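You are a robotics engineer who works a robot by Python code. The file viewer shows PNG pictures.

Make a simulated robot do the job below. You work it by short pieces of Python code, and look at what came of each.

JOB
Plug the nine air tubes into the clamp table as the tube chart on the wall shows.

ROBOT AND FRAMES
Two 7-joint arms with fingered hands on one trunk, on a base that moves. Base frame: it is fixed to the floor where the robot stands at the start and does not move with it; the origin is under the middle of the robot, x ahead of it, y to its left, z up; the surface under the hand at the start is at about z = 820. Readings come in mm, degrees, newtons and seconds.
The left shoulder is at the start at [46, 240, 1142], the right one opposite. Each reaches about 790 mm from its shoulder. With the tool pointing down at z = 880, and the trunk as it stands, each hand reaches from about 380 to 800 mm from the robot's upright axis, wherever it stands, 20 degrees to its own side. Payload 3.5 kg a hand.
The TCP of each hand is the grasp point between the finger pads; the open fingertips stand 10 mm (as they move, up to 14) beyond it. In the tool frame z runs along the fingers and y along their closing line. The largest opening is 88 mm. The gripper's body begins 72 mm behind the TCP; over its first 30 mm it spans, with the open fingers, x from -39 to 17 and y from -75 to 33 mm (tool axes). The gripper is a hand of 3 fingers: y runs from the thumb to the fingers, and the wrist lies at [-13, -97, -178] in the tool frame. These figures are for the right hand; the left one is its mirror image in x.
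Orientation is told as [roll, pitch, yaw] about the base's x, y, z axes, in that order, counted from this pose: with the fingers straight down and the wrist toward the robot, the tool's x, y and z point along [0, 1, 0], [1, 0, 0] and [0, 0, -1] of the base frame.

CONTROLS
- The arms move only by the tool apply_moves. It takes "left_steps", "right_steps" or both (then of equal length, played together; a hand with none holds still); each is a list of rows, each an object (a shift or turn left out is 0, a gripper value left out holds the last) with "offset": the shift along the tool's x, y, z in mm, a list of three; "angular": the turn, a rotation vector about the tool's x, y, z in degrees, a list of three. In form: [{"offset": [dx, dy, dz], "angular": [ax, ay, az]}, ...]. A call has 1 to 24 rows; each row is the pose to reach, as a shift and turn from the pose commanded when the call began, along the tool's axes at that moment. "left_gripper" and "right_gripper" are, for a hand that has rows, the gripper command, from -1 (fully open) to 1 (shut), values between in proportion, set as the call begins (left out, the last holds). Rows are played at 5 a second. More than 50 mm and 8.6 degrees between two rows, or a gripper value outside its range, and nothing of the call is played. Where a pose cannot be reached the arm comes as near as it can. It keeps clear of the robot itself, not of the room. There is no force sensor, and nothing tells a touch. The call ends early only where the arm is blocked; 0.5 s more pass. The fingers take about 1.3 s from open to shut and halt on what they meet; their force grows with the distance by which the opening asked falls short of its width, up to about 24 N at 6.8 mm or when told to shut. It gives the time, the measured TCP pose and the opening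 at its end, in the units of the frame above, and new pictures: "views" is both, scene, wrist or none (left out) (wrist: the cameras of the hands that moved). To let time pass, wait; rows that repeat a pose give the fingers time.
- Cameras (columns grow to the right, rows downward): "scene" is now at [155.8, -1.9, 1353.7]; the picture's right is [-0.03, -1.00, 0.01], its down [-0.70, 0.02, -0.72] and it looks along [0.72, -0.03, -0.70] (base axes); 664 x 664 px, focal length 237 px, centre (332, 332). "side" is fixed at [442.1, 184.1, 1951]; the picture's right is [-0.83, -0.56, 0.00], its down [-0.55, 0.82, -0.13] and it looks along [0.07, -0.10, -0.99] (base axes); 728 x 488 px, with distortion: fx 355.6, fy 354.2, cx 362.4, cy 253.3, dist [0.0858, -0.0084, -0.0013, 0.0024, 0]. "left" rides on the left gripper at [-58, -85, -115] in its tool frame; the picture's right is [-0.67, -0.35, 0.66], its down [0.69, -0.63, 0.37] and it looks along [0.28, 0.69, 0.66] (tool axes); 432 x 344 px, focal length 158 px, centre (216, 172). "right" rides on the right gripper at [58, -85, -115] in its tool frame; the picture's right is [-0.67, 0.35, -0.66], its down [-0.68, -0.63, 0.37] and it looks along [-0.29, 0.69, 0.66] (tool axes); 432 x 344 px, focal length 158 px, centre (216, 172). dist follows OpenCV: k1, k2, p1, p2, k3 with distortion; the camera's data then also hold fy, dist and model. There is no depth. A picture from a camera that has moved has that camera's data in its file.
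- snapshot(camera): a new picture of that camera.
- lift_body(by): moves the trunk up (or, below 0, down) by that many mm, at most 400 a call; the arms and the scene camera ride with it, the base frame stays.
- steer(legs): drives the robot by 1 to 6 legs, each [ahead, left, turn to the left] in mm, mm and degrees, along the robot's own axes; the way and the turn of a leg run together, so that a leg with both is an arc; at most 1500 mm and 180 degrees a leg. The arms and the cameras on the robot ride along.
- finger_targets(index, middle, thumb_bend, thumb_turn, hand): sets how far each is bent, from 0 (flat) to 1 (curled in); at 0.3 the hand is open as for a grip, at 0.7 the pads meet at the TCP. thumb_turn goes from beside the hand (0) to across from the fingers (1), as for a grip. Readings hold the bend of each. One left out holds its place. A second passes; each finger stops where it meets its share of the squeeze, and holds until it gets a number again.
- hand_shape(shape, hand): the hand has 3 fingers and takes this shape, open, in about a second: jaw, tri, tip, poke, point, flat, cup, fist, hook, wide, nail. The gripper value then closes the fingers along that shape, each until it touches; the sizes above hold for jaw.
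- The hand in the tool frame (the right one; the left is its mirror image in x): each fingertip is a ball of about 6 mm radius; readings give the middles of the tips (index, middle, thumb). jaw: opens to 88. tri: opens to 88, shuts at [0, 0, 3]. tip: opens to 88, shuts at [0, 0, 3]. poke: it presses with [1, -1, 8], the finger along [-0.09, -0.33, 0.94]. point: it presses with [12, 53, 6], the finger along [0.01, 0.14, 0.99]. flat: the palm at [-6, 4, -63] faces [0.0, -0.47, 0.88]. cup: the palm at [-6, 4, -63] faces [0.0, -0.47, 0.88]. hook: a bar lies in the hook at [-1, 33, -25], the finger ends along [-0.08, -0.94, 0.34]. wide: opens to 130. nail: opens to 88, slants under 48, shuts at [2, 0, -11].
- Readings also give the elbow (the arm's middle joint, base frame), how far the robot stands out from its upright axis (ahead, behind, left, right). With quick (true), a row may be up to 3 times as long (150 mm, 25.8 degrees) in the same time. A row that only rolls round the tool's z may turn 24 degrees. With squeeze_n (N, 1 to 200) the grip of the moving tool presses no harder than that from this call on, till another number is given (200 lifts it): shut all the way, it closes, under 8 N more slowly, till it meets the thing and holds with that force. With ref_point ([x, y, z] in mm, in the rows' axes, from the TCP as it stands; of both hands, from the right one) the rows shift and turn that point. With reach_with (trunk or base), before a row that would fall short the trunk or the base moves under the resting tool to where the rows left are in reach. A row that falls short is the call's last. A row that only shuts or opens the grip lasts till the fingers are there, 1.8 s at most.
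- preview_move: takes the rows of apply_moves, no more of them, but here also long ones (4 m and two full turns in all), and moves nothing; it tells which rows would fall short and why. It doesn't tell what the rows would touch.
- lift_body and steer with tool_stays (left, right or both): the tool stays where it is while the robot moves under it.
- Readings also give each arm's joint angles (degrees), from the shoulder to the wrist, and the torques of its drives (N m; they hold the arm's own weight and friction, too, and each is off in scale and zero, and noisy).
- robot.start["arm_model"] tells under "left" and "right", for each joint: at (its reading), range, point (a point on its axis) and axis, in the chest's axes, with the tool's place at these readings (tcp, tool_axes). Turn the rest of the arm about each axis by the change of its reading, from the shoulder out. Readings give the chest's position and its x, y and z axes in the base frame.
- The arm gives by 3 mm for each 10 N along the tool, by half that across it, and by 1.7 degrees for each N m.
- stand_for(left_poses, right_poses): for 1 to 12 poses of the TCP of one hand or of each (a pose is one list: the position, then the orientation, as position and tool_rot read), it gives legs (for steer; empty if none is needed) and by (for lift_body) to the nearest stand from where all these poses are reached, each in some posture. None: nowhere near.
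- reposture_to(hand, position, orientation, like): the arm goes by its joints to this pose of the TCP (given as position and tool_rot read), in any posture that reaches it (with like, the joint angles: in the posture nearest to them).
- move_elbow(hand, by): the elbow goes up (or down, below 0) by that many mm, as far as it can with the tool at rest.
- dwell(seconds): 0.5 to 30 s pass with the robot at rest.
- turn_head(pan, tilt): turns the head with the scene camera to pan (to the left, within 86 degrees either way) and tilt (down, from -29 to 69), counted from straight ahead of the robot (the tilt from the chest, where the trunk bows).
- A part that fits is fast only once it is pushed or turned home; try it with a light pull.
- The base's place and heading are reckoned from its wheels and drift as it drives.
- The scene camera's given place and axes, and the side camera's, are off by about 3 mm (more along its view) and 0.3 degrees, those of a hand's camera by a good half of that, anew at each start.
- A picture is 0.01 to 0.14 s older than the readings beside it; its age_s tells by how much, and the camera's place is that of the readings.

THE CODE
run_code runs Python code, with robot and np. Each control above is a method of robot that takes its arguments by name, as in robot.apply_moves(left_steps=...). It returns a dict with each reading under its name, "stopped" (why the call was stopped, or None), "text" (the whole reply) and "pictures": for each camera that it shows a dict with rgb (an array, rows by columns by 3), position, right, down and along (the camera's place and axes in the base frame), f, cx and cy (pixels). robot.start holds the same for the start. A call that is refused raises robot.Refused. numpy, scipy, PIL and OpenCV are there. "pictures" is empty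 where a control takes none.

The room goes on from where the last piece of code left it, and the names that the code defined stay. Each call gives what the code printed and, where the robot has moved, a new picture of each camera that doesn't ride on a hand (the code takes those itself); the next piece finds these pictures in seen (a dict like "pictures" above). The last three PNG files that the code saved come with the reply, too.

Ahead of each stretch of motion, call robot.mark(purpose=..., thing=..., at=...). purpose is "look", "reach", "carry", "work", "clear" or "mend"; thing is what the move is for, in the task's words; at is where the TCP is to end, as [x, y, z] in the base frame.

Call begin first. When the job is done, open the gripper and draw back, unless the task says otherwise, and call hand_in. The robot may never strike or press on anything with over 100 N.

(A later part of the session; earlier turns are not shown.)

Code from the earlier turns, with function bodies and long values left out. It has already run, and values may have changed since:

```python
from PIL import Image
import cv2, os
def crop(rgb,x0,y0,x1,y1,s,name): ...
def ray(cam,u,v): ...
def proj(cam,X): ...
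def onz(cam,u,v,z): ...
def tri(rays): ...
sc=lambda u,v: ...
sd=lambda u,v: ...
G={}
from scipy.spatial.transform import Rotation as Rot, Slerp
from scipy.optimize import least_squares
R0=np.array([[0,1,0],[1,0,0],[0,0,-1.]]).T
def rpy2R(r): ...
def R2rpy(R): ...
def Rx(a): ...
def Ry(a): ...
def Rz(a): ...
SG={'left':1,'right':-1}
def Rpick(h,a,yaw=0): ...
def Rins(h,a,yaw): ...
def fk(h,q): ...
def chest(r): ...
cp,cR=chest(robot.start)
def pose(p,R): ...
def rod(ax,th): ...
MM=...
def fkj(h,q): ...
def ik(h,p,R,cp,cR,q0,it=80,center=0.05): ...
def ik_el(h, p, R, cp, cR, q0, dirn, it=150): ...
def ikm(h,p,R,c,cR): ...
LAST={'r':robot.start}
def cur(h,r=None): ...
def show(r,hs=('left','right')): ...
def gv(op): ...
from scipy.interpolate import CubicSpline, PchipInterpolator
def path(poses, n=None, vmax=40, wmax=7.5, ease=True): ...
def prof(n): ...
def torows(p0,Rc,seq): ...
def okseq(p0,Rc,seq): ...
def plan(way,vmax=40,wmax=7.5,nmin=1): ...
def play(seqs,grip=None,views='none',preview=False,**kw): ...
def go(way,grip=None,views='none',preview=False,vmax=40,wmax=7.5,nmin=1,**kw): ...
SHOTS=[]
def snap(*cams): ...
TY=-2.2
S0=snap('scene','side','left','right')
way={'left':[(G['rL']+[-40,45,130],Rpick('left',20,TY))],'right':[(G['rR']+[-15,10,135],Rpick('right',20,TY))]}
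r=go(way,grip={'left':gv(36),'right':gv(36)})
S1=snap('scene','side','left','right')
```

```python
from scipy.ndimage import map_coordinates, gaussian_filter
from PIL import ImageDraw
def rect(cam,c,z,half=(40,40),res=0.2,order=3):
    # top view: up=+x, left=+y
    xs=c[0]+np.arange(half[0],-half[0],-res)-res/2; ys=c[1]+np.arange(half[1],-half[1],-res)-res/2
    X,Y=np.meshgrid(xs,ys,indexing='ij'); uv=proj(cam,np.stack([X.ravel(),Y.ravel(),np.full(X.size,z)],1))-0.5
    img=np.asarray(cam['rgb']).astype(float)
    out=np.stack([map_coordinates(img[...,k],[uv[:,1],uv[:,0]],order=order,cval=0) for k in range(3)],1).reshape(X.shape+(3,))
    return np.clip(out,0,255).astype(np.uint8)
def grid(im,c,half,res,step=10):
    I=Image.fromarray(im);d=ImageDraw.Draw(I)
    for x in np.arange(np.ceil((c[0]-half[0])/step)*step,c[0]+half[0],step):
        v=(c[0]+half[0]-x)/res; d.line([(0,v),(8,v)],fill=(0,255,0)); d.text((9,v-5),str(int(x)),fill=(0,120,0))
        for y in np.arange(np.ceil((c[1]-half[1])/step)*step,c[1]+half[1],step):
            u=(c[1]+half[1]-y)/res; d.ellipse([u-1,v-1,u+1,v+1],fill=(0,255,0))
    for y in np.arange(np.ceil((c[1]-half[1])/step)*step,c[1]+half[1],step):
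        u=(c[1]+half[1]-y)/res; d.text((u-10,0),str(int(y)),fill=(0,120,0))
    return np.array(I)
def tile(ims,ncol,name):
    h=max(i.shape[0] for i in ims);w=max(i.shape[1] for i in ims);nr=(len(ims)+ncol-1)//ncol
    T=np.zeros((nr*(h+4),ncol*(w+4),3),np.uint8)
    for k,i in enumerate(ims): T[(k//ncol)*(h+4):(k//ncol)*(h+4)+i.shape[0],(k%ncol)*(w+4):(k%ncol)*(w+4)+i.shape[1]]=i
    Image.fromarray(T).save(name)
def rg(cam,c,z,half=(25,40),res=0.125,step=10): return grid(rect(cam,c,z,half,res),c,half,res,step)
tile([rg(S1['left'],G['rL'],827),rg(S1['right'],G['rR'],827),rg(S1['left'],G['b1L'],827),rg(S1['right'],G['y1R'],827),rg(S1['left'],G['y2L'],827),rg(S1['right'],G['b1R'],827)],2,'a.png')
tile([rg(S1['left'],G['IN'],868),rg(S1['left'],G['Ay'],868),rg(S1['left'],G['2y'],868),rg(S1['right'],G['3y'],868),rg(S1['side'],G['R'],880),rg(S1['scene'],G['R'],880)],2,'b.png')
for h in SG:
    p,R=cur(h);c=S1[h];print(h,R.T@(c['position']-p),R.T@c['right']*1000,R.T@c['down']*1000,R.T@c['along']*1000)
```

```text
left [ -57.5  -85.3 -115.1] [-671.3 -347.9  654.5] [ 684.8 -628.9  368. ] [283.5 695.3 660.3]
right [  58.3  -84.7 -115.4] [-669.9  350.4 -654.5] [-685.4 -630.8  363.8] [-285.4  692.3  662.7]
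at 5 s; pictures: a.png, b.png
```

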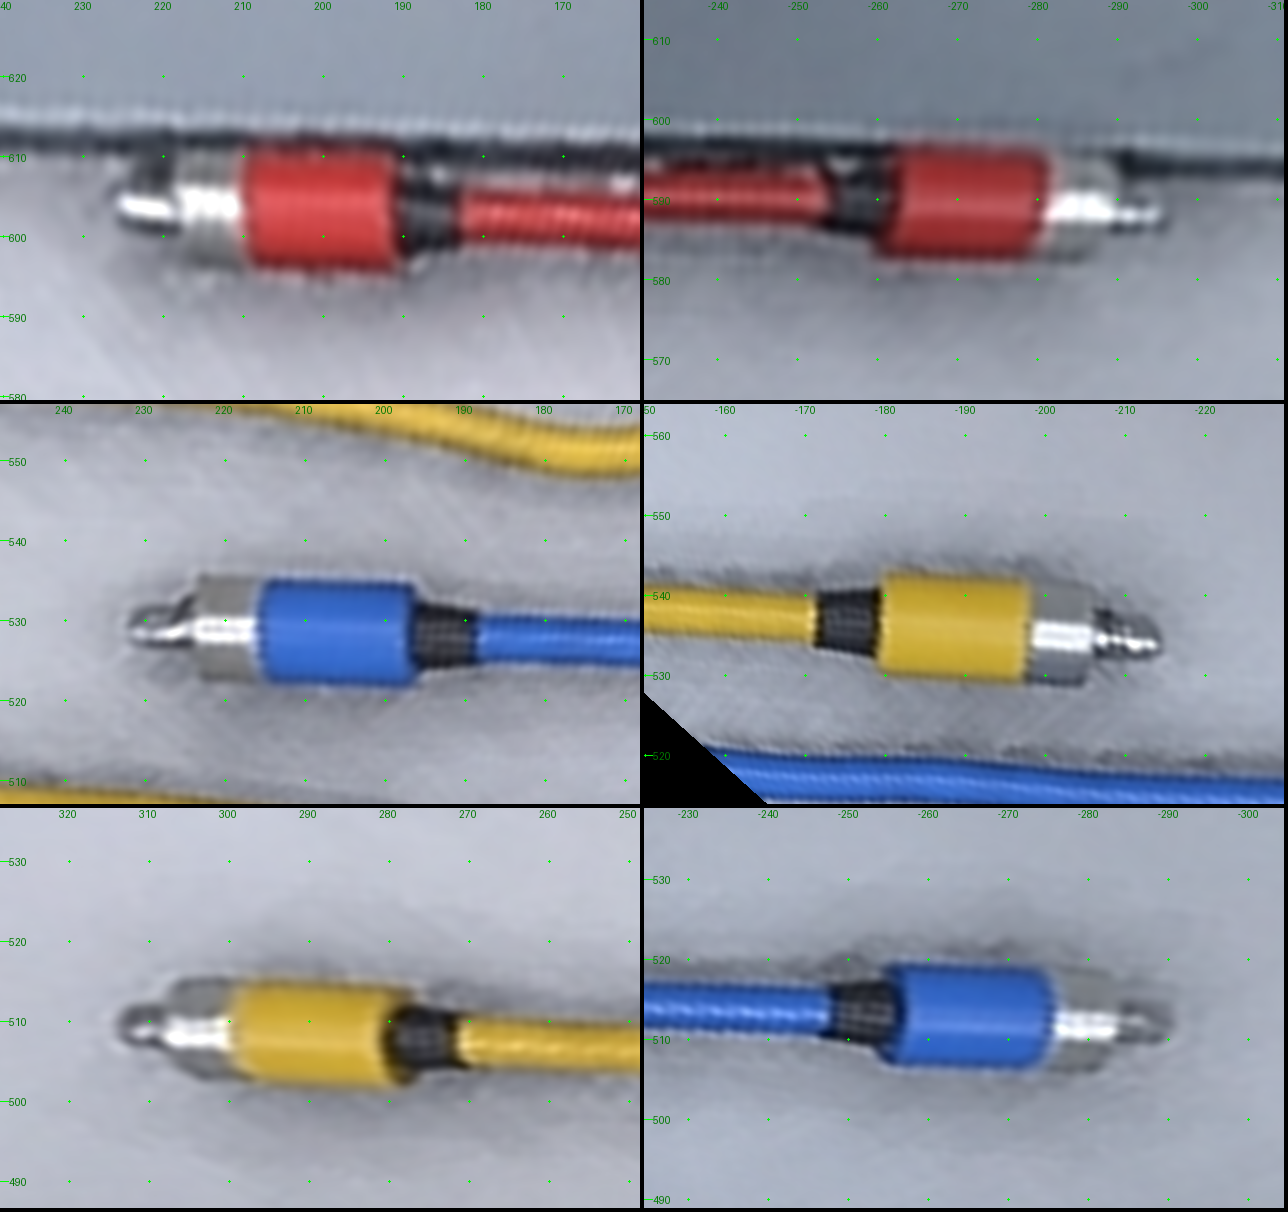

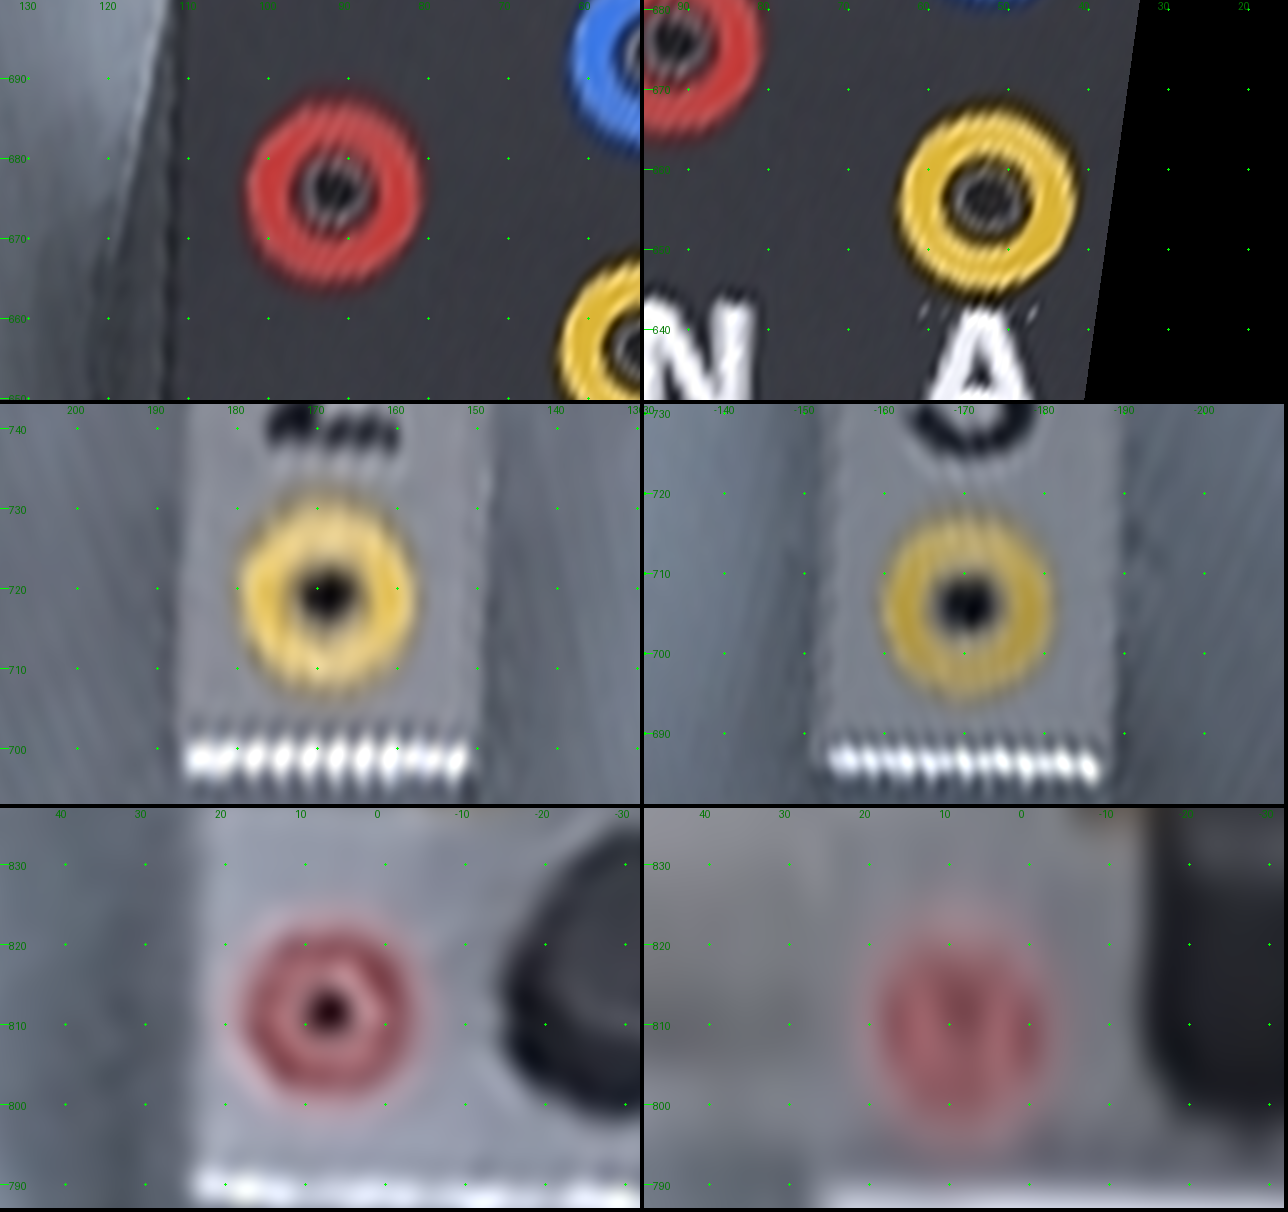

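```python
SOCK=['1b','1y','2b','2y','3b','3y','4b','4y','R','IN','Ab','Bb','Cb','Db','Ay','By','Cy','Dy']
def colof(k): return 'r' if k in('R','IN') else k[1]
def cness(img,c):
    r,g,b=[img[...,i].astype(float) for i in range(3)]
    return {'r':r-(g+b)/2,'b':b-(r+g)/2,'y':(r+g)/2-b}[c]
def fitring(cam,X,c,rin=6.0,rout=11.0):
    img=np.asarray(cam['rgb']);H,W=img.shape[:2]
    if (np.array(X)-cam['position'])@cam['along']<30: return None
    th=np.linspace(0,2*np.pi,24);ring=proj(cam,np.array(X)+np.stack([15*np.cos(th),15*np.sin(th),0*th],1))
    x0,y0=np.floor(ring.min(0)).astype(int)-2;x1,y1=np.ceil(ring.max(0)).astype(int)+2
    if x0<0 or y0<0 or x1>W or y1>H: return None
    sq=np.array([[-10,-10],[10,-10],[10,10],[-10,10]],np.float32)
    uvq=proj(cam,np.array(X)+np.c_[sq,np.zeros(4)]);Hm=cv2.getPerspectiveTransform(uvq.astype(np.float32),sq)
    ss=4
    U,V=np.meshgrid(x0+(np.arange((x1-x0)*ss)+.5)/ss,y0+(np.arange((y1-y0)*ss)+.5)/ss)
    w=Hm[2,0]*U+Hm[2,1]*V+Hm[2,2];A=(Hm[0,0]*U+Hm[0,1]*V+Hm[0,2])/w;B=(Hm[1,0]*U+Hm[1,1]*V+Hm[1,2])/w
    D=cness(img[y0:y1,x0:x1],c)
    def dn(a): return a.reshape(y1-y0,ss,x1-x0,ss).mean((1,3))
    def model(dx,dy,s):
        rr=np.hypot(A-dx,B-dy);t=np.clip((rout-rr)/0.6+.5,0,1)*np.clip((rr-rin)/0.6+.5,0,1)
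        return dn(gaussian_filter(t,abs(s)*ss))
    best=None
    for dx in (-4,-2,0,2,4):
        for dy in (-4,-2,0,2,4):
            m=model(dx,dy,.6);mask=dn(np.hypot(A-dx,B-dy))<15
            cc=np.corrcoef(m[mask],D[mask])[0,1]
            if best is None or cc>best[0]:best=(cc,dx,dy)
    mask=dn(np.hypot(A-best[1],B-best[2]))<15
    def res(p):
        m=model(*p)[mask];M=np.c_[m,np.ones_like(m)];co=np.linalg.lstsq(M,D[mask],rcond=None)[0];return M@co-D[mask]
    s=least_squares(res,[best[1]+.01,best[2]+.01,.6],diff_step=None,x_scale=[1,1,.3],max_nfev=30,jac='3-point')
    m=model(*s.x)[mask];cc=np.corrcoef(m,D[mask])[0,1]
    Xn=np.array(X)+[s.x[0],s.x[1],0]
    return dict(uv=proj(cam,Xn)[0],X=Xn,cc=cc,blur=s.x[2],amp=np.polyfit(m,D[mask],1)[0])
SK={k:np.r_[G[k][:2],880 if k=='R' else 868.] for k in SOCK}
OBS=[]
def addobs(S,ks=SOCK,cams=None,verbose=True,ccmin=0.93,cal=None):
    for c,pic in S.items():
        if cams and c not in cams: continue
        cam=cal(c,pic) if cal else pic
        out=[]
        for k in ks:
            f=fitring(cam,SK[k],colof(k))
            if f and f['cc']>ccmin and f['amp']>25:
                OBS.append(dict(c=c,pic=pic,k=k,uv=f['uv'],cc=f['cc'])); out.append('%s(%.1f,%.1f|%.2f)'%(k,*(f['X']-SK[k])[:2],f['cc']))
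        if verbose: print(c,' '.join(out))
addobs(S0);addobs(S1)
```

```text
scene 1b(1.1,2.3|0.98) 1y(-0.3,1.2|0.99) 2b(-0.9,1.1|0.99) 2y(-0.3,0.6|0.99) 3b(-0.7,0.3|0.98) 3y(-0.8,0.2|0.99) 4b(-1.7,1.7|0.98) 4y(-0.9,0.4|1.00) R(-2.8,0.7|0.99) IN(0.3,1.0|1.00) Ab(-1.1,0.6|1.00) Bb(-1.4,1.2|0.99) Cb(-1.3,0.2|1.00) Db(-1.3,0.6|0.99) Ay(-0.8,0.6|1.00) By(-1.0,0.6|0.99) Cy(-0.9,0.5|0.99) Dy(-0.5,0.4|0.99)
side 1b(0.6,-0.7|0.99) 1y(0.2,-1.7|0.99) 2b(-0.3,-1.2|0.99) 2y(0.4,-1.6|0.99) 3b(-0.3,-0.5|1.00) 3y(-0.5,-0.8|0.99) 4b(-0.8,-0.0|0.99) 4y(-0.4,-0.3|0.99) R(-0.6,-1.2|0.99) IN(0.8,-0.8|0.99) Ab(-0.4,-0.9|0.99) Bb(-1.0,-0.5|1.00) Cb(-0.9,-0.6|1.00) Db(-0.5,-0.7|0.99) Ay(-0.0,-0.6|1.00) By(-0.3,-0.7|0.99) Cy(-0.4,-0.6|1.00) Dy(-0.1,-0.6|1.00)
left 1b(3.9,-1.7|0.99) 1y(1.4,-2.4|0.98) 2b(2.4,-3.2|0.99) 2y(1.9,-3.6|0.99) IN(2.3,-3.9|0.98) Ab(1.9,-4.7|0.98) Ay(1.4,-4.6|0.99)
right 1b(0.7,1.1|0.99) 2b(-0.1,0.5|0.98) 2y(-0.3,-0.5|0.98) 3b(-0.2,-1.5|0.97) 3y(-0.5,-2.0|0.99) 4b(-0.2,-2.1|0.99) 4y(-0.5,-2.3|0.99) R(-1.1,-2.0|0.99) IN(0.0,-0.1|0.99) Ab(-0.9,-0.7|0.99) Bb(-1.2,-0.5|0.99) Cb(-0.9,-0.9|0.99) Db(-1.0,-1.2|0.99) Ay(-0.7,-0.6|0.99) By(-1.2,-0.7|0.99) Cy(-1.1,-0.8|0.99) Dy(-0.9,-1.0|1.00)
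scene 1b(-0.0,2.2|0.99) 1y(-0.3,0.8|1.00) 2b(-0.5,0.8|0.99) 2y(-0.4,0.5|0.99) 3b(-0.3,-0.1|0.98) 3y(-0.5,0.2|0.99) 4b(-1.0,1.2|0.99) 4y(-1.3,0.9|0.99) R(-2.9,0.5|0.99) IN(-0.0,1.1|0.99) Ab(-1.0,0.5|0.99) Bb(-1.2,0.9|1.00) Cb(-1.0,0.6|1.00) Db(-1.1,0.5|1.00) Ay(-0.2,0.5|0.99) By(-0.5,0.5|0.99) Cy(-0.8,0.5|1.00) Dy(-0.3,0.5|0.99)
side 1b(0.6,-0.7|0.99) 1y(0.1,-1.6|0.99) 2b(-0.3,-1.2|0.99) 2y(0.4,-1.7|0.99) 3b(-0.2,-0.5|1.00) 3y(-0.4,-0.8|0.99) 4b(-0.8,-0.0|0.99) 4y(-0.4,-0.3|0.99) R(-0.6,-1.2|0.99) IN(0.8,-0.8|1.00) Ab(-0.2,-0.9|0.99) Bb(-0.9,-0.5|0.99) Cb(-0.8,-0.6|0.99) Db(-0.5,-0.6|0.99) Ay(-0.0,-0.7|1.00) By(-0.3,-0.7|0.99) Cy(-0.4,-0.6|1.00) Dy(-0.1,-0.6|1.00)
left 1b(2.1,1.9|0.99) 1y(0.2,0.9|0.99) 2b(1.8,-0.6|0.99) 2y(0.9,-0.9|0.99) IN(0.9,-1.7|0.99) Ab(0.4,-2.9|0.99) Ay(-0.1,-2.9|0.99)
right 3b(0.5,-0.1|0.99) 3y(-0.2,-0.4|0.98) 4b(0.6,-0.6|0.97) 4y(-0.2,-1.1|0.99)
at 5 s; pictures: none, as the robot has not moved
```

```python
A_LEAN=25
def Rgrasp(h,yaw,a=A_LEAN,phi=6):
    # lean a about the closing line, then pitch about the plug axis so that the thumb comes lower
    return Rz(yaw)@Ry(-phi)@Rx(SG[h]*a)@R0
print(Rgrasp('right',0)@np.array([[5.2,12.5,3],[-9,12.5,3],[0,-12.5,2.3]]).T)
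way={'left':[(np.array([603.3-1,199,860]),Rgrasp('left',-1.5))],'right':[(np.array([589.3-1,-269.5,860]),Rgrasp('right',-1.5))]}
robot.mark(purpose='reach',thing='red tube',at=[588,-270,860])
r=go(way,vmax=30); show(r)
S2=snap('scene','side','left','right')
crop(S2['left']['rgb'],0,0,432,344,3,'a.png')
crop(S2['right']['rgb'],0,0,432,344,3,'b.png')
for h in SG:
    p,R=cur(h);c=S2[h];print(h,p-way[h][0][0],np.degrees(Rot.from_matrix(R@way[h][0][1].T).as_rotvec()),R.T@(c['position']-p),R.T@c['right']*1000,R.T@c['down']*1000,R.T@c['along']*1000)
addobs(S2)
```

```text
[[ 12.9  12.3 -12.2]
 [  3.4  -9.4  -1. ]
 [ -3.6   2.4  -3.4]]
t 6.5 stopped None chest [61.8, 0.2, 1144.6]
left [601.8, 196.1, 859.9] [25.1, -6.0, -1.3] open 36.3 tips [[-4.6, 24.6, 3.0], [8.9, 23.7, 3.5], [0.2, -24.1, 2.2]] elb [340.0, 384.7, 1000.4] q [54.5, 42.0, -52.7, 105.3, 50.8, -115.1, 89.5]
right [589.4, -269.5, 858.4] [-25.0, -5.8, -1.8] open 36.3 tips [[5.3, 23.8, 3.2], [-9.5, 23.9, 2.8], [-0.5, -23.9, 1.7]] elb [323.1, -443.1, 1069.4] q [61.1, 59.2, -66.2, 110.6, 55.2, -103.9, 96.6]
left [-0.5 -2.9 -0.1] [ 0.1 -0.   0.2] [ -57.4  -85.2 -115.8] [-670.3 -347.2  655.8] [ 684.9 -629.6  366.8] [285.5 695.1 659.9]
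right [ 1.1  0.  -1.6] [ 0.   0.2 -0.3] [  57.   -85.  -115.3] [-670.9  347.4 -655.1] [-684.6 -629.7  367.2] [-285.   694.8  660.3]
scene 1b(0.2,1.8|0.99) 1y(-0.4,0.9|0.99) 2b(-0.8,0.8|1.00) 2y(-0.6,0.3|0.99) 3b(-0.9,0.7|0.99) 3y(-0.7,0.1|0.99) 4b(-1.2,1.2|0.99) 4y(-0.8,0.9|0.99) R(-3.2,0.7|0.99) IN(-0.1,1.0|0.99) Ab(-1.2,0.6|0.99) Bb(-1.2,1.0|0.99) Cb(-1.1,0.8|1.00) Db(-1.3,0.4|1.00) Ay(-0.4,0.5|0.99) By(-0.7,0.4|0.99) Cy(-0.9,0.6|0.99) Dy(-0.5,0.6|0.99)
side 1b(0.6,-0.7|0.99) 1y(0.2,-1.7|0.99) 2b(-0.3,-1.2|0.99) 2y(0.4,-1.6|0.99) 3b(-0.4,-0.5|1.00) 3y(-0.2,-1.3|0.99) 4b(-0.9,0.0|0.99) 4y(-0.4,-0.1|0.99) R(-0.6,-1.3|0.99) IN(0.8,-0.8|1.00) Ab(-0.3,-0.9|0.99) Bb(-0.9,-0.6|0.99) Cb(-0.8,-0.6|1.00) Db(-0.5,-0.7|0.99) Ay(0.0,-0.7|1.00) By(-0.3,-0.7|0.99) Cy(-0.4,-0.6|1.00) Dy(-0.1,-0.6|1.00)
left 2b(8.6,0.9|0.97) 2y(5.0,0.3|1.00) IN(3.7,-2.4|1.00)
right 3b(5.3,-1.0|0.99) 3y(3.1,-1.3|0.99) 4b(4.6,-2.8|0.99) 4y(3.1,-3.5|0.99)
at 6 s; pictures: scene, side, a.png, b.png
```

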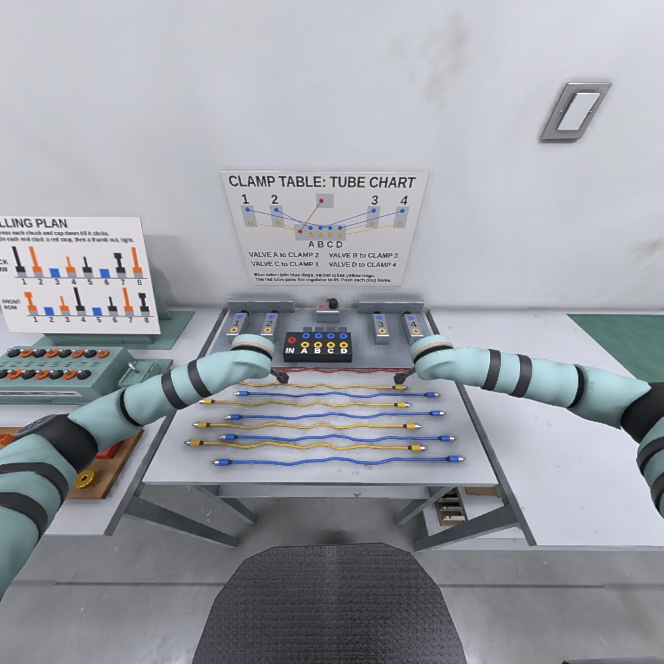

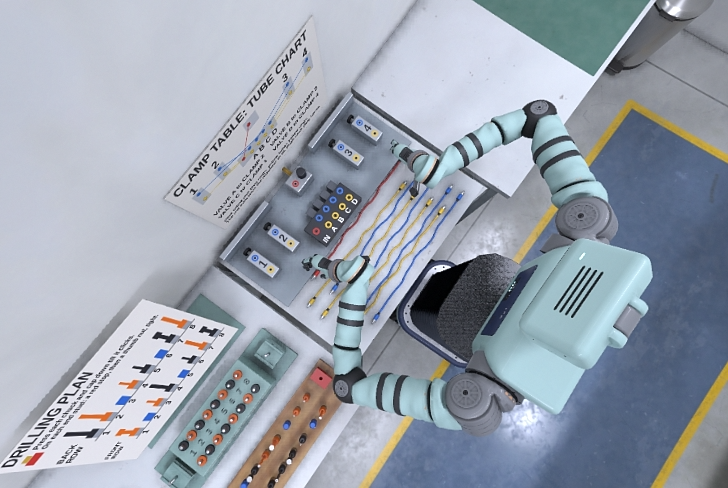

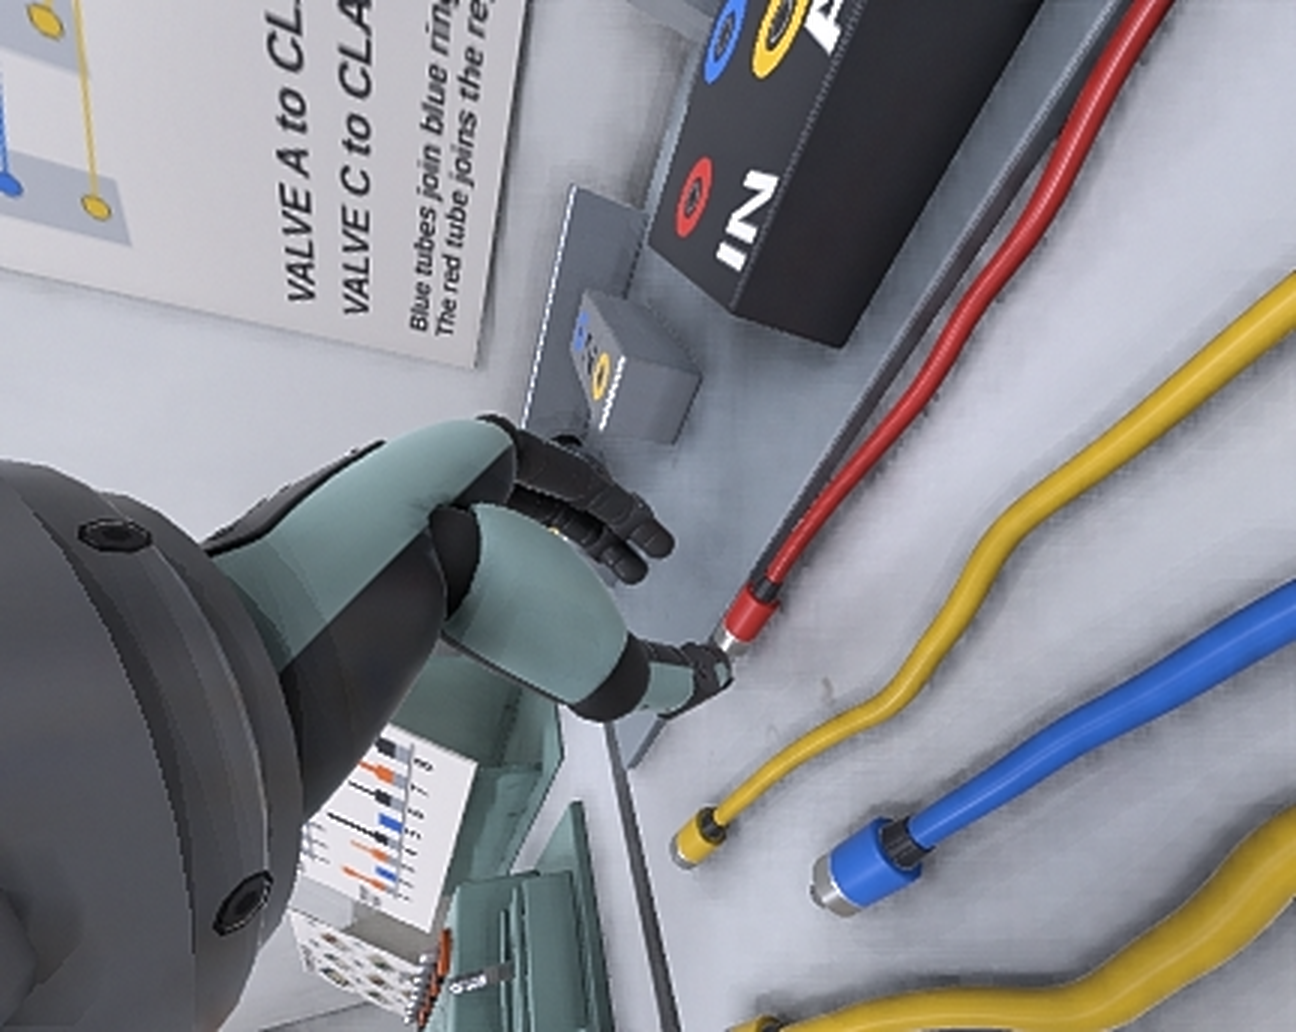

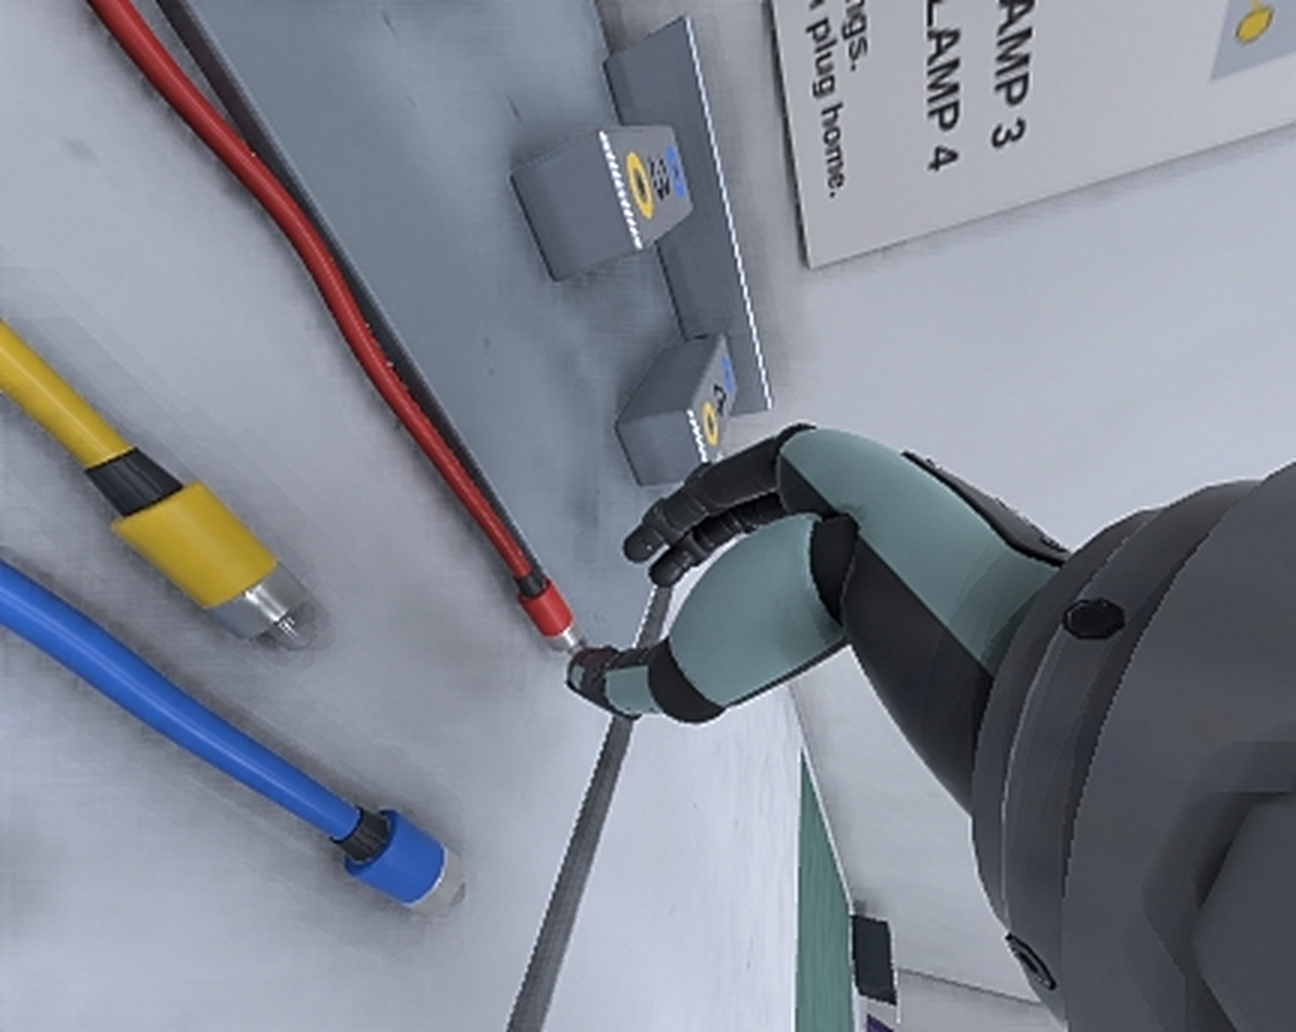

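```python
def camR(pic): 
    M=np.array([pic['right'],pic['down'],pic['along']]).T; u,s,vt=np.linalg.svd(M); return u@vt
def adj(pic,d,e=None):
    # d: mount error in camera axes (3 mm, 3 deg); e: per-shot error
    R=camR(pic); p=np.array(pic['position'])+R@d[:3]; R2=R@Rot.from_rotvec(np.radians(d[3:])).as_matrix()
    if e is not None: p=p+e[:3]; R2=Rot.from_rotvec(np.radians(e[3:])).as_matrix()@R2
    o=dict(pic); o.update(position=p,right=R2[:,0],down=R2[:,1],along=R2[:,2]); return o
CAMS=['left','right','scene','side']
CAL={c:np.zeros(6) for c in CAMS}
def cal(c,pic): return adj(pic,CAL[c])
# board layout (local: u forward, v left)
def layout(b):
    x,y,z,yaw,pv,pu,inv,inu,c2,c1,cy,cb,ru,rv,rz,c3,c4=b
    L={'IN':(inu,inv,0),'R':(ru,rv,rz)}
    for i,n in enumerate('ABCD'): L[n+'b']=(pu/2,(1.5-i)*pv,0);L[n+'y']=(-pu/2,(1.5-i)*pv,0)
    for n,v in zip('1234',(c1,c2,c3,c4)): L[n+'b']=(cb,v,0);L[n+'y']=(cy,v,0)
    return {k:np.array([x,y,z])+Rz(yaw)@np.array(v) for k,v in L.items()}
B0=np.array([672.3,1,868,-2.2,36,36,92,-1,170,270,40,100,140,13,12,-170,-270.])
BOARD=B0.copy()
EXTRA=[]  # extra residual functions of the calibration
def BA(verbose=True):
    global BOARD,SK
    pics={}
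    for o in OBS: pics.setdefault(id(o['pic']),(o['c'],o['pic'],[]))[2].append(o)
    pl=list(pics.values())
    def unpack(x): return x[:17],{c:x[17+6*i:23+6*i] for i,c in enumerate(CAMS)},x[41:].reshape(-1,6)
    def res(x):
        b,C,E=unpack(x);L=layout(b);out=[]
        for (c,pic,os_),e in zip(pl,E):
            cam=adj(pic,C[c],e); uv=proj(cam,[L[o['k']] for o in os_]); 
            out.append(((uv-np.array([o['uv'] for o in os_]))/(0.15 if c in('left','right') else 0.12)).ravel())
            f=3 if pic is S0.get(c) and c!='side' else 1
            out.append(e/(np.array([.5,.5,.5,.06,.06,.06])*f if c!='side' else 0.01))
        for c in CAMS: out.append(C[c]/(np.array([1.7,1.7,2.5,.17,.17,.17]) if c in SG else np.array([3,3,5,.3,.3,.3])))
        for f in EXTRA: out.append(f(C))
        return np.concatenate(out)
    x0=np.r_[BOARD,np.concatenate([CAL[c] for c in CAMS]),np.zeros(6*len(pl))]
    s=least_squares(res,x0,loss='soft_l1',f_scale=2.,x_scale='jac',max_nfev=25)
    b,C,E=unpack(s.x);BOARD=b.copy();CAL.update({c:C[c].copy() for c in CAMS});SK=layout(b)
    cov=np.linalg.inv(s.jac.T@s.jac);sdv=np.sqrt(np.diag(cov))
    with np.printoptions(precision=2):
        print('board',b,'\nsd',sdv[:17])
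        for i,c in enumerate(CAMS): print(c,C[c],sdv[17+6*i:23+6*i])
        if verbose:
            for (c,pic,os_),e in zip(pl,E):
                d=proj(adj(pic,C[c],e),[SK[o['k']] for o in os_])-np.array([o['uv'] for o in os_]); print(c,len(os_),e,'rms',np.sqrt((d**2).mean()).round(2))
OBS=[o for o in OBS if o['c']!='side' or o['pic'] is S0['side']]
BA()
for k in SOCK: print(k,SK[k],end='; ')
def zoom(cam,X,half=30,s=10,pts=None,lines=None):
    c=proj(cam,X)[0];x0,y0=int(c[0]-half),int(c[1]-half)
    I=Image.fromarray(np.asarray(cam['rgb']).astype(np.uint8)).crop((x0,y0,x0+2*half,y0+2*half)).resize((2*half*s,2*half*s),Image.BICUBIC);d=ImageDraw.Draw(I)
    for L,col in (lines or []):
        uv=(proj(cam,L)-[x0,y0])*s; d.line([tuple(p) for p in uv],fill=col,width=1)
    for p in (pts if pts is not None else []):
        u,v=(proj(cam,p)[0]-[x0,y0])*s; d.ellipse([u-2,v-2,u+2,v+2],fill=(0,255,0))
    return np.array(I)
def circ(c,n,r,m=40):
    n=np.array(n,float);n/=np.linalg.norm(n);a=np.cross(n,[.3,.5,.8]);a/=np.linalg.norm(a);b=np.cross(n,a);t=np.linspace(0,2*np.pi,m)
    return np.array(c)+r*(np.outer(np.cos(t),a)+np.outer(np.sin(t),b))
def ball(cam,c,r,col=(0,255,0)): return (circ(c,np.array(c)-cam['position'],r),col)
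def pluglines(cam,sh,n,col=(0,255,0)):
    # sh: shoulder centre, n: nose direction
    w=np.cross(n,sh-cam['position']);w/=np.linalg.norm(w);L=[]
    for s,r in ((0,6.5),(8,6.5),(27,6.5),(35,3.5)): L.append((circ(sh-s*n,n,r),col))
    for sg in(1,-1): L.append((np.array([sh+sg*6.5*w,sh-27*n+sg*6.5*w]),col))
    L.append(ball(cam,sh+6*n,2.8,(255,0,255)))
    return L
def toolfromcam(h,pic):
    Rc=np.array(TC[h]['R']);R=camR(pic)@Rc.T;return np.array(pic['position'])-R@TC[h]['p'],R
TC={}
for h in SG:
    Rs=[];ps=[]
    for S in SHOTS:
        if S['cam']==h:
            p,R=cur(h,S['r']);Rs.append(R.T@camR(S['pic']))
    TC[h]=dict(R=Rot.from_matrix(np.array(Rs[1:])).mean().as_matrix(),p=np.array([-58*SG[h],-85,-115.]))
ims=[]
for h,c0 in (('left',[603.3,200,826.5]),('right',[589.3,-271,826.5])):
    cam=cal(h,S2[h]);p,R=toolfromcam(h,S2[h]);tips=np.array(LAST['r'][h+'_fingertips'])@R.T+p
    n=Rz(-1.5)@np.array([0,SG[h],0.])
    ims.append(zoom(cam,(p+np.array(c0))/2,35,9,lines=[ball(cam,t,6) for t in tips]+pluglines(cam,np.array(c0)+17.5*n,n)))
tile(ims,2,'a.png')
```

```text
board [ 670.     -0.04  869.25   -2.     35.96   35.91   92.99   -0.06  169.89  269.81   40.02   99.87  140.06   12.03    9.84 -170.09 -269.79] 
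sd [1.45 1.15 1.23 0.12 0.09 0.15 0.23 0.16 0.4  0.62 0.15 0.27 0.58 0.22 0.53 0.41 0.65]
left [ 0.21 -0.24  2.19 -0.01  0.08  0.12] [1.17 1.29 1.44 0.12 0.09 0.11]
right [ 0.11  0.13  0.49 -0.05 -0.03 -0.04] [1.15 1.28 1.42 0.12 0.1  0.1 ]
scene [-0.02  0.87 -1.61  0.06  0.13 -0.07] [1.49 1.61 1.74 0.12 0.11 0.09]
side [ 0.43  0.19 -3.83 -0.04  0.1  -0.15] [2.54 2.41 2.53 0.13 0.14 0.12]
scene 18 [ 0.42  0.43 -0.3  -0.05  0.01 -0.  ] rms 0.05
side 18 [-0.  0.  0. -0.  0.  0.] rms 0.04
left 7 [-0.07  0.05  0.07 -0.03  0.04 -0.01] rms 0.05
right 17 [ 0.34  0.39 -0.01  0.06  0.04  0.08] rms 0.05
scene 18 [ 0.03 -0.02 -0.06  0.    0.   -0.  ] rms 0.06
left 7 [-0.02 -0.54 -0.12  0.    0.   -0.04] rms 0.04
right 4 [ 0.09 -0.33 -0.05 -0.01  0.   -0.01] rms 0.04
scene 18 [-0.1  -0.03  0.09 -0.   -0.01 -0.  ] rms 0.04
left 3 [0.07 0.55 0.11 0.   0.01 0.03] rms 0.05
right 4 [-0.12  0.26  0.03  0.    0.    0.01] rms 0.03
1b [779.2 266.1 869.3]; 1y [719.4 268.2 869.3]; 2b [775.7 166.3 869.3]; 2y [715.9 168.3 869.3]; 3b [ 763.9 -173.5  869.3]; 3y [ 704.1 -171.4  869.3]; 4b [ 760.4 -273.2  869.3]; 4y [ 700.6 -271.1  869.3]; R [810.4   7.1 879.1]; IN [673.2  92.9 869.3]; Ab [689.8  53.2 869.3]; Bb [688.6  17.3 869.3]; Cb [687.3 -18.6 869.3]; Db [686.1 -54.6 869.3]; Ay [653.9  54.5 869.3]; By [652.7  18.6 869.3]; Cy [651.4 -17.4 869.3]; Dy [650.2 -53.3 869.3];
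at 6 s; pictures: a.png
```

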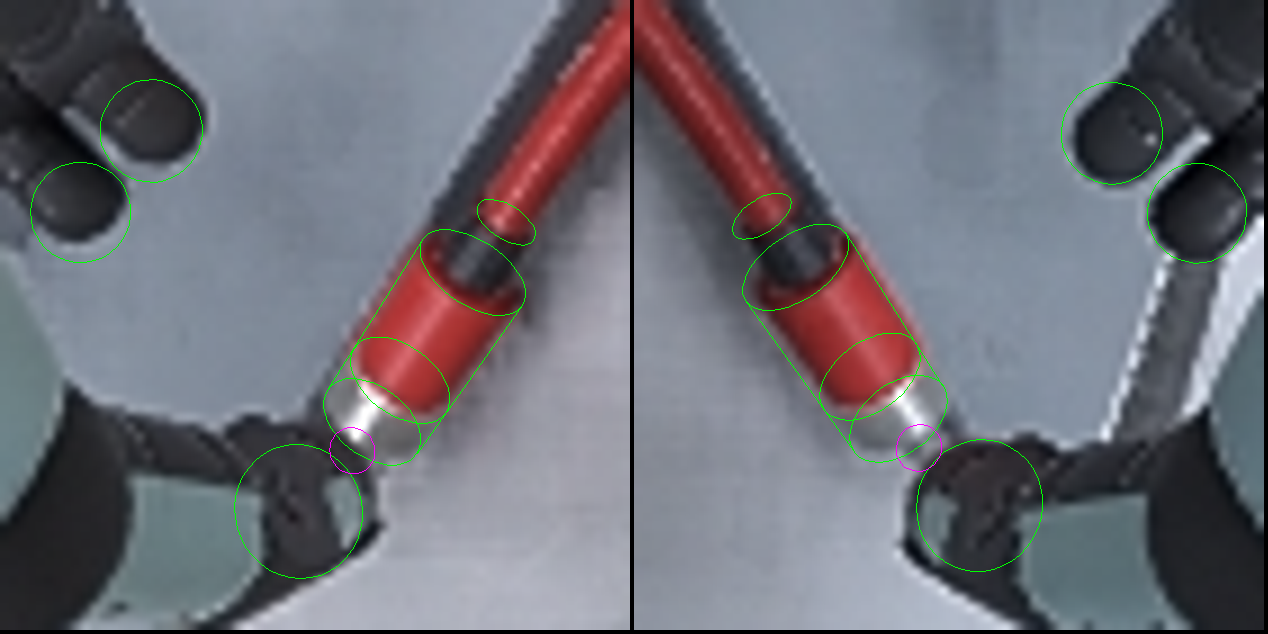

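```python
NOM=np.array([36,36,93,0,170,270,40,100,140,12,10,-170,-270.])
_layout=layout
def layout(b): return _layout(np.r_[b[:4],NOM])
def BA(verbose=True):
    global BOARD,SK
    pics={}
    for o in OBS: pics.setdefault(id(o['pic']),(o['c'],o['pic'],[]))[2].append(o)
    pl=list(pics.values())
    def unpack(x): return x[:4],{c:x[4+6*i:10+6*i] for i,c in enumerate(CAMS)},x[28:].reshape(-1,6)
    def res(x):
        b,C,E=unpack(x);L=layout(b);out=[]
        for (c,pic,os_),e in zip(pl,E):
            cam=adj(pic,C[c],e); uv=proj(cam,[L[o['k']] for o in os_]); 
            out.append(((uv-np.array([o['uv'] for o in os_]))/0.07).ravel())
            f=2 if pic is S0.get(c) and c!='side' else 1
            out.append(e/(np.array([.4,.4,.3,.04,.04,.04])*f if c!='side' else 0.01))
        for c in CAMS: out.append(C[c]/(np.array([1.5,1.5,2.5,.15,.15,.15]) if c in SG else np.array([3,3,5,.3,.3,.3])))
        for f in EXTRA: out.append(f(C))
        return np.concatenate(out)
    x0=np.r_[BOARD[:4],np.concatenate([CAL[c] for c in CAMS]),np.zeros(6*len(pl))]
    s=least_squares(res,x0,loss='soft_l1',f_scale=2.,x_scale='jac',max_nfev=20)
    b,C,E=unpack(s.x);BOARD=b.copy();CAL.update({c:C[c].copy() for c in CAMS});SK=layout(b)
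    cov=np.linalg.inv(s.jac.T@s.jac);sdv=np.sqrt(np.diag(cov))
    with np.printoptions(precision=2):
        print('board',b,'sd',sdv[:4])
        for i,c in enumerate(CAMS): print(c,C[c],sdv[4+6*i:10+6*i])
        for (c,pic,os_),e in zip(pl,E):
            SHE[id(pic)]=e.copy()
            d=proj(adj(pic,C[c],e),[SK[o['k']] for o in os_])-np.array([o['uv'] for o in os_])
            if verbose: print(c,len(os_),e,'rms',np.sqrt((d**2).mean()).round(2))
SHE={}
def cal(c,pic): return adj(pic,CAL[c],SHE.get(id(pic)))
BA(False)
def rays(cam,x0,y0,x1,y1,ss):
    U,V=np.meshgrid(x0+(np.arange((x1-x0)*ss)+.5)/ss,y0+(np.arange((y1-y0)*ss)+.5)/ss)
    if 'dist' in cam:
        K=np.array([[cam['f'],0,cam['cx']],[0,cam['fy'],cam['cy']],[0,0,1]]);p=cv2.undistortPoints(np.stack([U.ravel(),V.ravel()],1)[:,None],K,np.array(cam['dist']))[:,0];a=p[:,0].reshape(U.shape);b=p[:,1].reshape(U.shape)
    else: a=(U-cam['cx'])/cam['f'];b=(V-cam['cy'])/cam['f']
    D=a[...,None]*cam['right']+b[...,None]*cam['down']+cam['along'];return D/np.linalg.norm(D,axis=-1,keepdims=True)
def hitcyl(o,D,sh,n,s0,s1,r):
    # cylinder from sh-s0*n to sh-s1*n ; returns t (inf if none)
    w=o-sh;so=-(w@n);sD=-(D@n);wp=w+so*n;Dp=D+sD[...,None]*n
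    a=(Dp*Dp).sum(-1);b=Dp@wp;c=wp@wp-r*r;disc=b*b-a*c;ok=disc>0;sq=np.sqrt(np.where(ok,disc,0))
    t0=(-b-sq)/a;t1=(-b+sq)/a;sD=np.where(np.abs(sD)<1e-9,1e-9,sD)
    ta=(s0-so)/sD;tb=(s1-so)/sD;lo=np.maximum(t0,np.minimum(ta,tb));hi=np.minimum(t1,np.maximum(ta,tb))
    return np.where(ok&(lo<hi),lo,np.inf)
DIM=dict(r=6.5,s0=8.,s1=27.,boot=8.,rb=4.,rt=3.)
def render(o,D,sh,n,dim=None,tube=14):
    d=dim or DIM
    T=np.stack([hitcyl(o,D,sh,n,d['s0'],d['s1'],d['r']),hitcyl(o,D,sh,n,0,d['s0'],d['r']+.02),hitcyl(o,D,sh,n,d['s1'],d['s1']+d['boot']/2,d['rb']+.25),hitcyl(o,D,sh,n,d['s1'],d['s1']+d['boot'],d['rb']-.25),hitcyl(o,D,sh,n,d['s1']+d['boot'],d['s1']+d['boot']+tube,d['rt']),hitcyl(o,D,sh,n,-8,0,2.8)],0)
    lab=np.argmin(T,0);t=T.min(0);lab[np.isinf(t)]=-1;return lab,t
def satur(img,c):
    return cness(img,c)/(img.max(-1).astype(float)+25)
class View:
    def __init__(s,cam,sh,n,c,margin=5,ss=None):
        img=np.asarray(cam['rgb']);H,W=img.shape[:2]
        pp=np.vstack([circ(sh-k*n,n,6.5+margin) for k in (2-margin,33+margin)])
        s.ok=((pp-cam['position'])@cam['along']).min()>20
        if not s.ok:return
        uv=proj(cam,pp);x0,y0=np.maximum(np.floor(uv.min(0)).astype(int)-1,0);x1,y1=np.minimum(np.ceil(uv.max(0)).astype(int)+1,[W,H])
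        cc=proj(cam,[sh-8*n,sh-27*n]);s.ok=x1-x0>5 and y1-y0>5 and (cc>3).all() and (cc<[W-3,H-3]).all()
        if not s.ok:return
        s.ss=ss or int(np.clip(180//max(x1-x0,y1-y0),2,7));s.box=(x0,y0,x1,y1);s.o=np.array(cam['position']);s.D=rays(cam,x0,y0,x1,y1,s.ss)
        s.img=img[y0:y1,x0:x1];s.Y=satur(s.img,c);s.cam=cam
        s.mask=s.dn(np.isfinite(hitcyl(s.o,s.D,sh,n,2-margin*.6,33+margin*.6,6.5+margin*.8)).astype(float))>0.3
    def dn(s,a): h,w=s.img.shape[:2];return a.reshape(h,s.ss,w,s.ss).mean((1,3))
    def model(s,sh,n,dim=None,blur=.6):
        lab,t=render(s.o,s.D,sh,n,dim);return s.dn(gaussian_filter(((lab==0)|(lab==4)).astype(float),blur*s.ss))
    def res(s,sh,n,dim=None):
        m=s.model(sh,n,dim)[s.mask];M=np.c_[m,np.ones_like(m)];y=s.Y[s.mask];co=np.linalg.lstsq(M,y,rcond=None)[0];return (M@co-y)/max(co[0],.15)
    def cc(s,sh,n): return np.corrcoef(s.model(sh,n)[s.mask],s.Y[s.mask])[0,1]
def lsq(f,x0,h,it=12,verbose=False):
    x=np.array(x0,float);h=np.array(h,float);r=f(x);lam=1e-3
    for k in range(it):
        J=np.stack([(f(x+h*e)-f(x-h*e))/2 for e in np.eye(len(x))],1);A=J.T@J
        for j in range(5):
            dx=-np.linalg.solve(A+lam*np.diag(np.diag(A))+1e-9*np.eye(len(x)),J.T@r);rn=f(x+dx*h)
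            if rn@rn<r@r: break
            lam*=8
        else: break
        x=x+dx*h;r=rn;lam/=4
        if np.abs(dx).max()<0.05:break
    return x,r,np.sqrt(np.diag(np.linalg.inv(A+1e-9*np.eye(len(x))))*(r@r)/len(r))*h
def ndir(side,yaw): return Rz(yaw)@np.array([0,1. if side=='L' else -1.,0])
ZP=826.5
def fitlying(k,cams,c0,yaw0=-2,freez=False,dims=False):
    side=k[-1];col=k[0];c0=np.array(c0,float)
    for rep in range(2):
        n=ndir(side,yaw0);V=[v for v in (View(c,c0+17.5*n,n,col) for c in cams) if v.ok]
        def f(x):
            n=ndir(side,x[2]);c=np.array([x[0],x[1],x[3] if freez else ZP]);d=dict(DIM)
            if dims: d.update(r=x[4],s0=17.5-x[5]/2,s1=17.5+x[5]/2,boot=x[6])
            return np.concatenate([v.res(c+17.5*n,n,d) for v in V]+[[(x[2]-yaw0)*0.01]])
        x0=[c0[0],c0[1],yaw0]+([c0[2]] if freez else [])+([6.5,19,8] if dims else [])
        x,r,s=lsq(f,x0,[.4,.4,1.5,.4,.3,.4,.4][:len(x0)])
        c0=np.array([x[0],x[1],x[3] if freez else ZP]);yaw0=x[2]
    n=ndir(side,yaw0)
    return c0,yaw0,x,s,[round(v.cc(c0+17.5*n,n),3) for v in V]
import time;t0=time.time()
with np.printoptions(precision=2):
  for k,h,c0 in [('y1R','right',[536,-189,826.5]),('b1R','right',[513,-266,826.5]),('b1L','left',[528.5,206,826.5]),('y1L','left',[564,282,826.5]),('rL','left',[603.3,200,826.5]),('rR','right',[589.3,-271,826.5])]:
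    print(k,fitlying(k,[cal(h,S1[h]),cal(h,S2[h])],c0,freez=True,dims=True)[2:])
print(time.time()-t0)
```

```text
board [670.32  -0.27 869.05  -2.03] sd [1.21 0.89 0.95 0.09]
left [ 0.23 -0.74  2.31 -0.06  0.08  0.16] [0.93 1.03 1.2  0.08 0.05 0.07]
right [ 0.17  0.36  0.32 -0.07 -0.04 -0.04] [0.91 1.03 1.18 0.09 0.06 0.06]
scene [ 0.02  1.25 -1.57  0.1   0.15 -0.06] [1.08 1.14 1.23 0.06 0.07 0.07]
side [ 0.51 -0.33 -4.32 -0.05  0.09 -0.13] [2.21 1.85 1.21 0.09 0.11 0.09]
y1R (array([ 535.47, -189.01,   -3.71,  828.67,    6.2 ,   18.03,    7.32]), array([0.02, 0.01, 0.04, 0.04, 0.01, 0.01, 0.02]), [np.float64(0.969), np.float64(0.95)])
b1R (array([ 512.87, -264.3 ,   -2.26,  827.42,    6.21,   18.08,    6.66]), array([0.01, 0.04, 0.04, 0.05, 0.01, 0.03, 0.03]), [np.float64(0.954), np.float64(0.953)])
b1L (array([529.37, 204.63,  -1.83, 827.11,   6.24,  18.21,   6.67]), array([0.01, 0.03, 0.04, 0.03, 0.01, 0.03, 0.03]), [np.float64(0.966), np.float64(0.96)])
y1L (array([564.54, 279.11,  -3.3 , 827.78,   5.98,  18.96,   6.06]), array([0.04, 0.08, 0.08, 0.06, 0.02, 0.1 , 0.1 ]), [np.float64(0.964), np.float64(0.953)])
rL (array([603.45, 199.04,  -1.28, 827.22,   6.45,  18.49,   6.57]), array([0.05, 0.05, 0.11, 0.06, 0.02, 0.06, 0.07]), [np.float64(0.975), np.float64(0.964)])
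rR (array([ 588.9 , -270.06,   -2.43,  827.62,    6.22,   18.25,    6.68]), array([0.05, 0.06, 0.09, 0.06, 0.02, 0.06, 0.06]), [np.float64(0.968), np.float64(0.966)])
33.250059366226196
at 6 s; pictures: none, as the robot has not moved
```

```python
DIM.update(r=6.3,s0=8.3,s1=26.6,boot=7.);ZP=827.3
def bp(u,v,z): q=BOARD[:3]+Rz(BOARD[3])@np.array([u,v,0.]);q[2]=z;return q
ims=[]
for h,v in (('left',150),('right',-215)):
  for S in (S1,S2):
    cam=cal(h,S[h]);v2=v if S is S2 else (250 if h=='left' else -310)
    ims.append(zoom(cam,bp(-64,v2,825),30,10,lines=[(np.array([bp(-64,v2-40,z),bp(-64,v2+40,z)]),col) for z,col in ((826.9,(0,255,0)),(820.9,(255,0,255)))]))
tile(ims,2,'a.png')
```

```text
at 6 s; pictures: a.png
```

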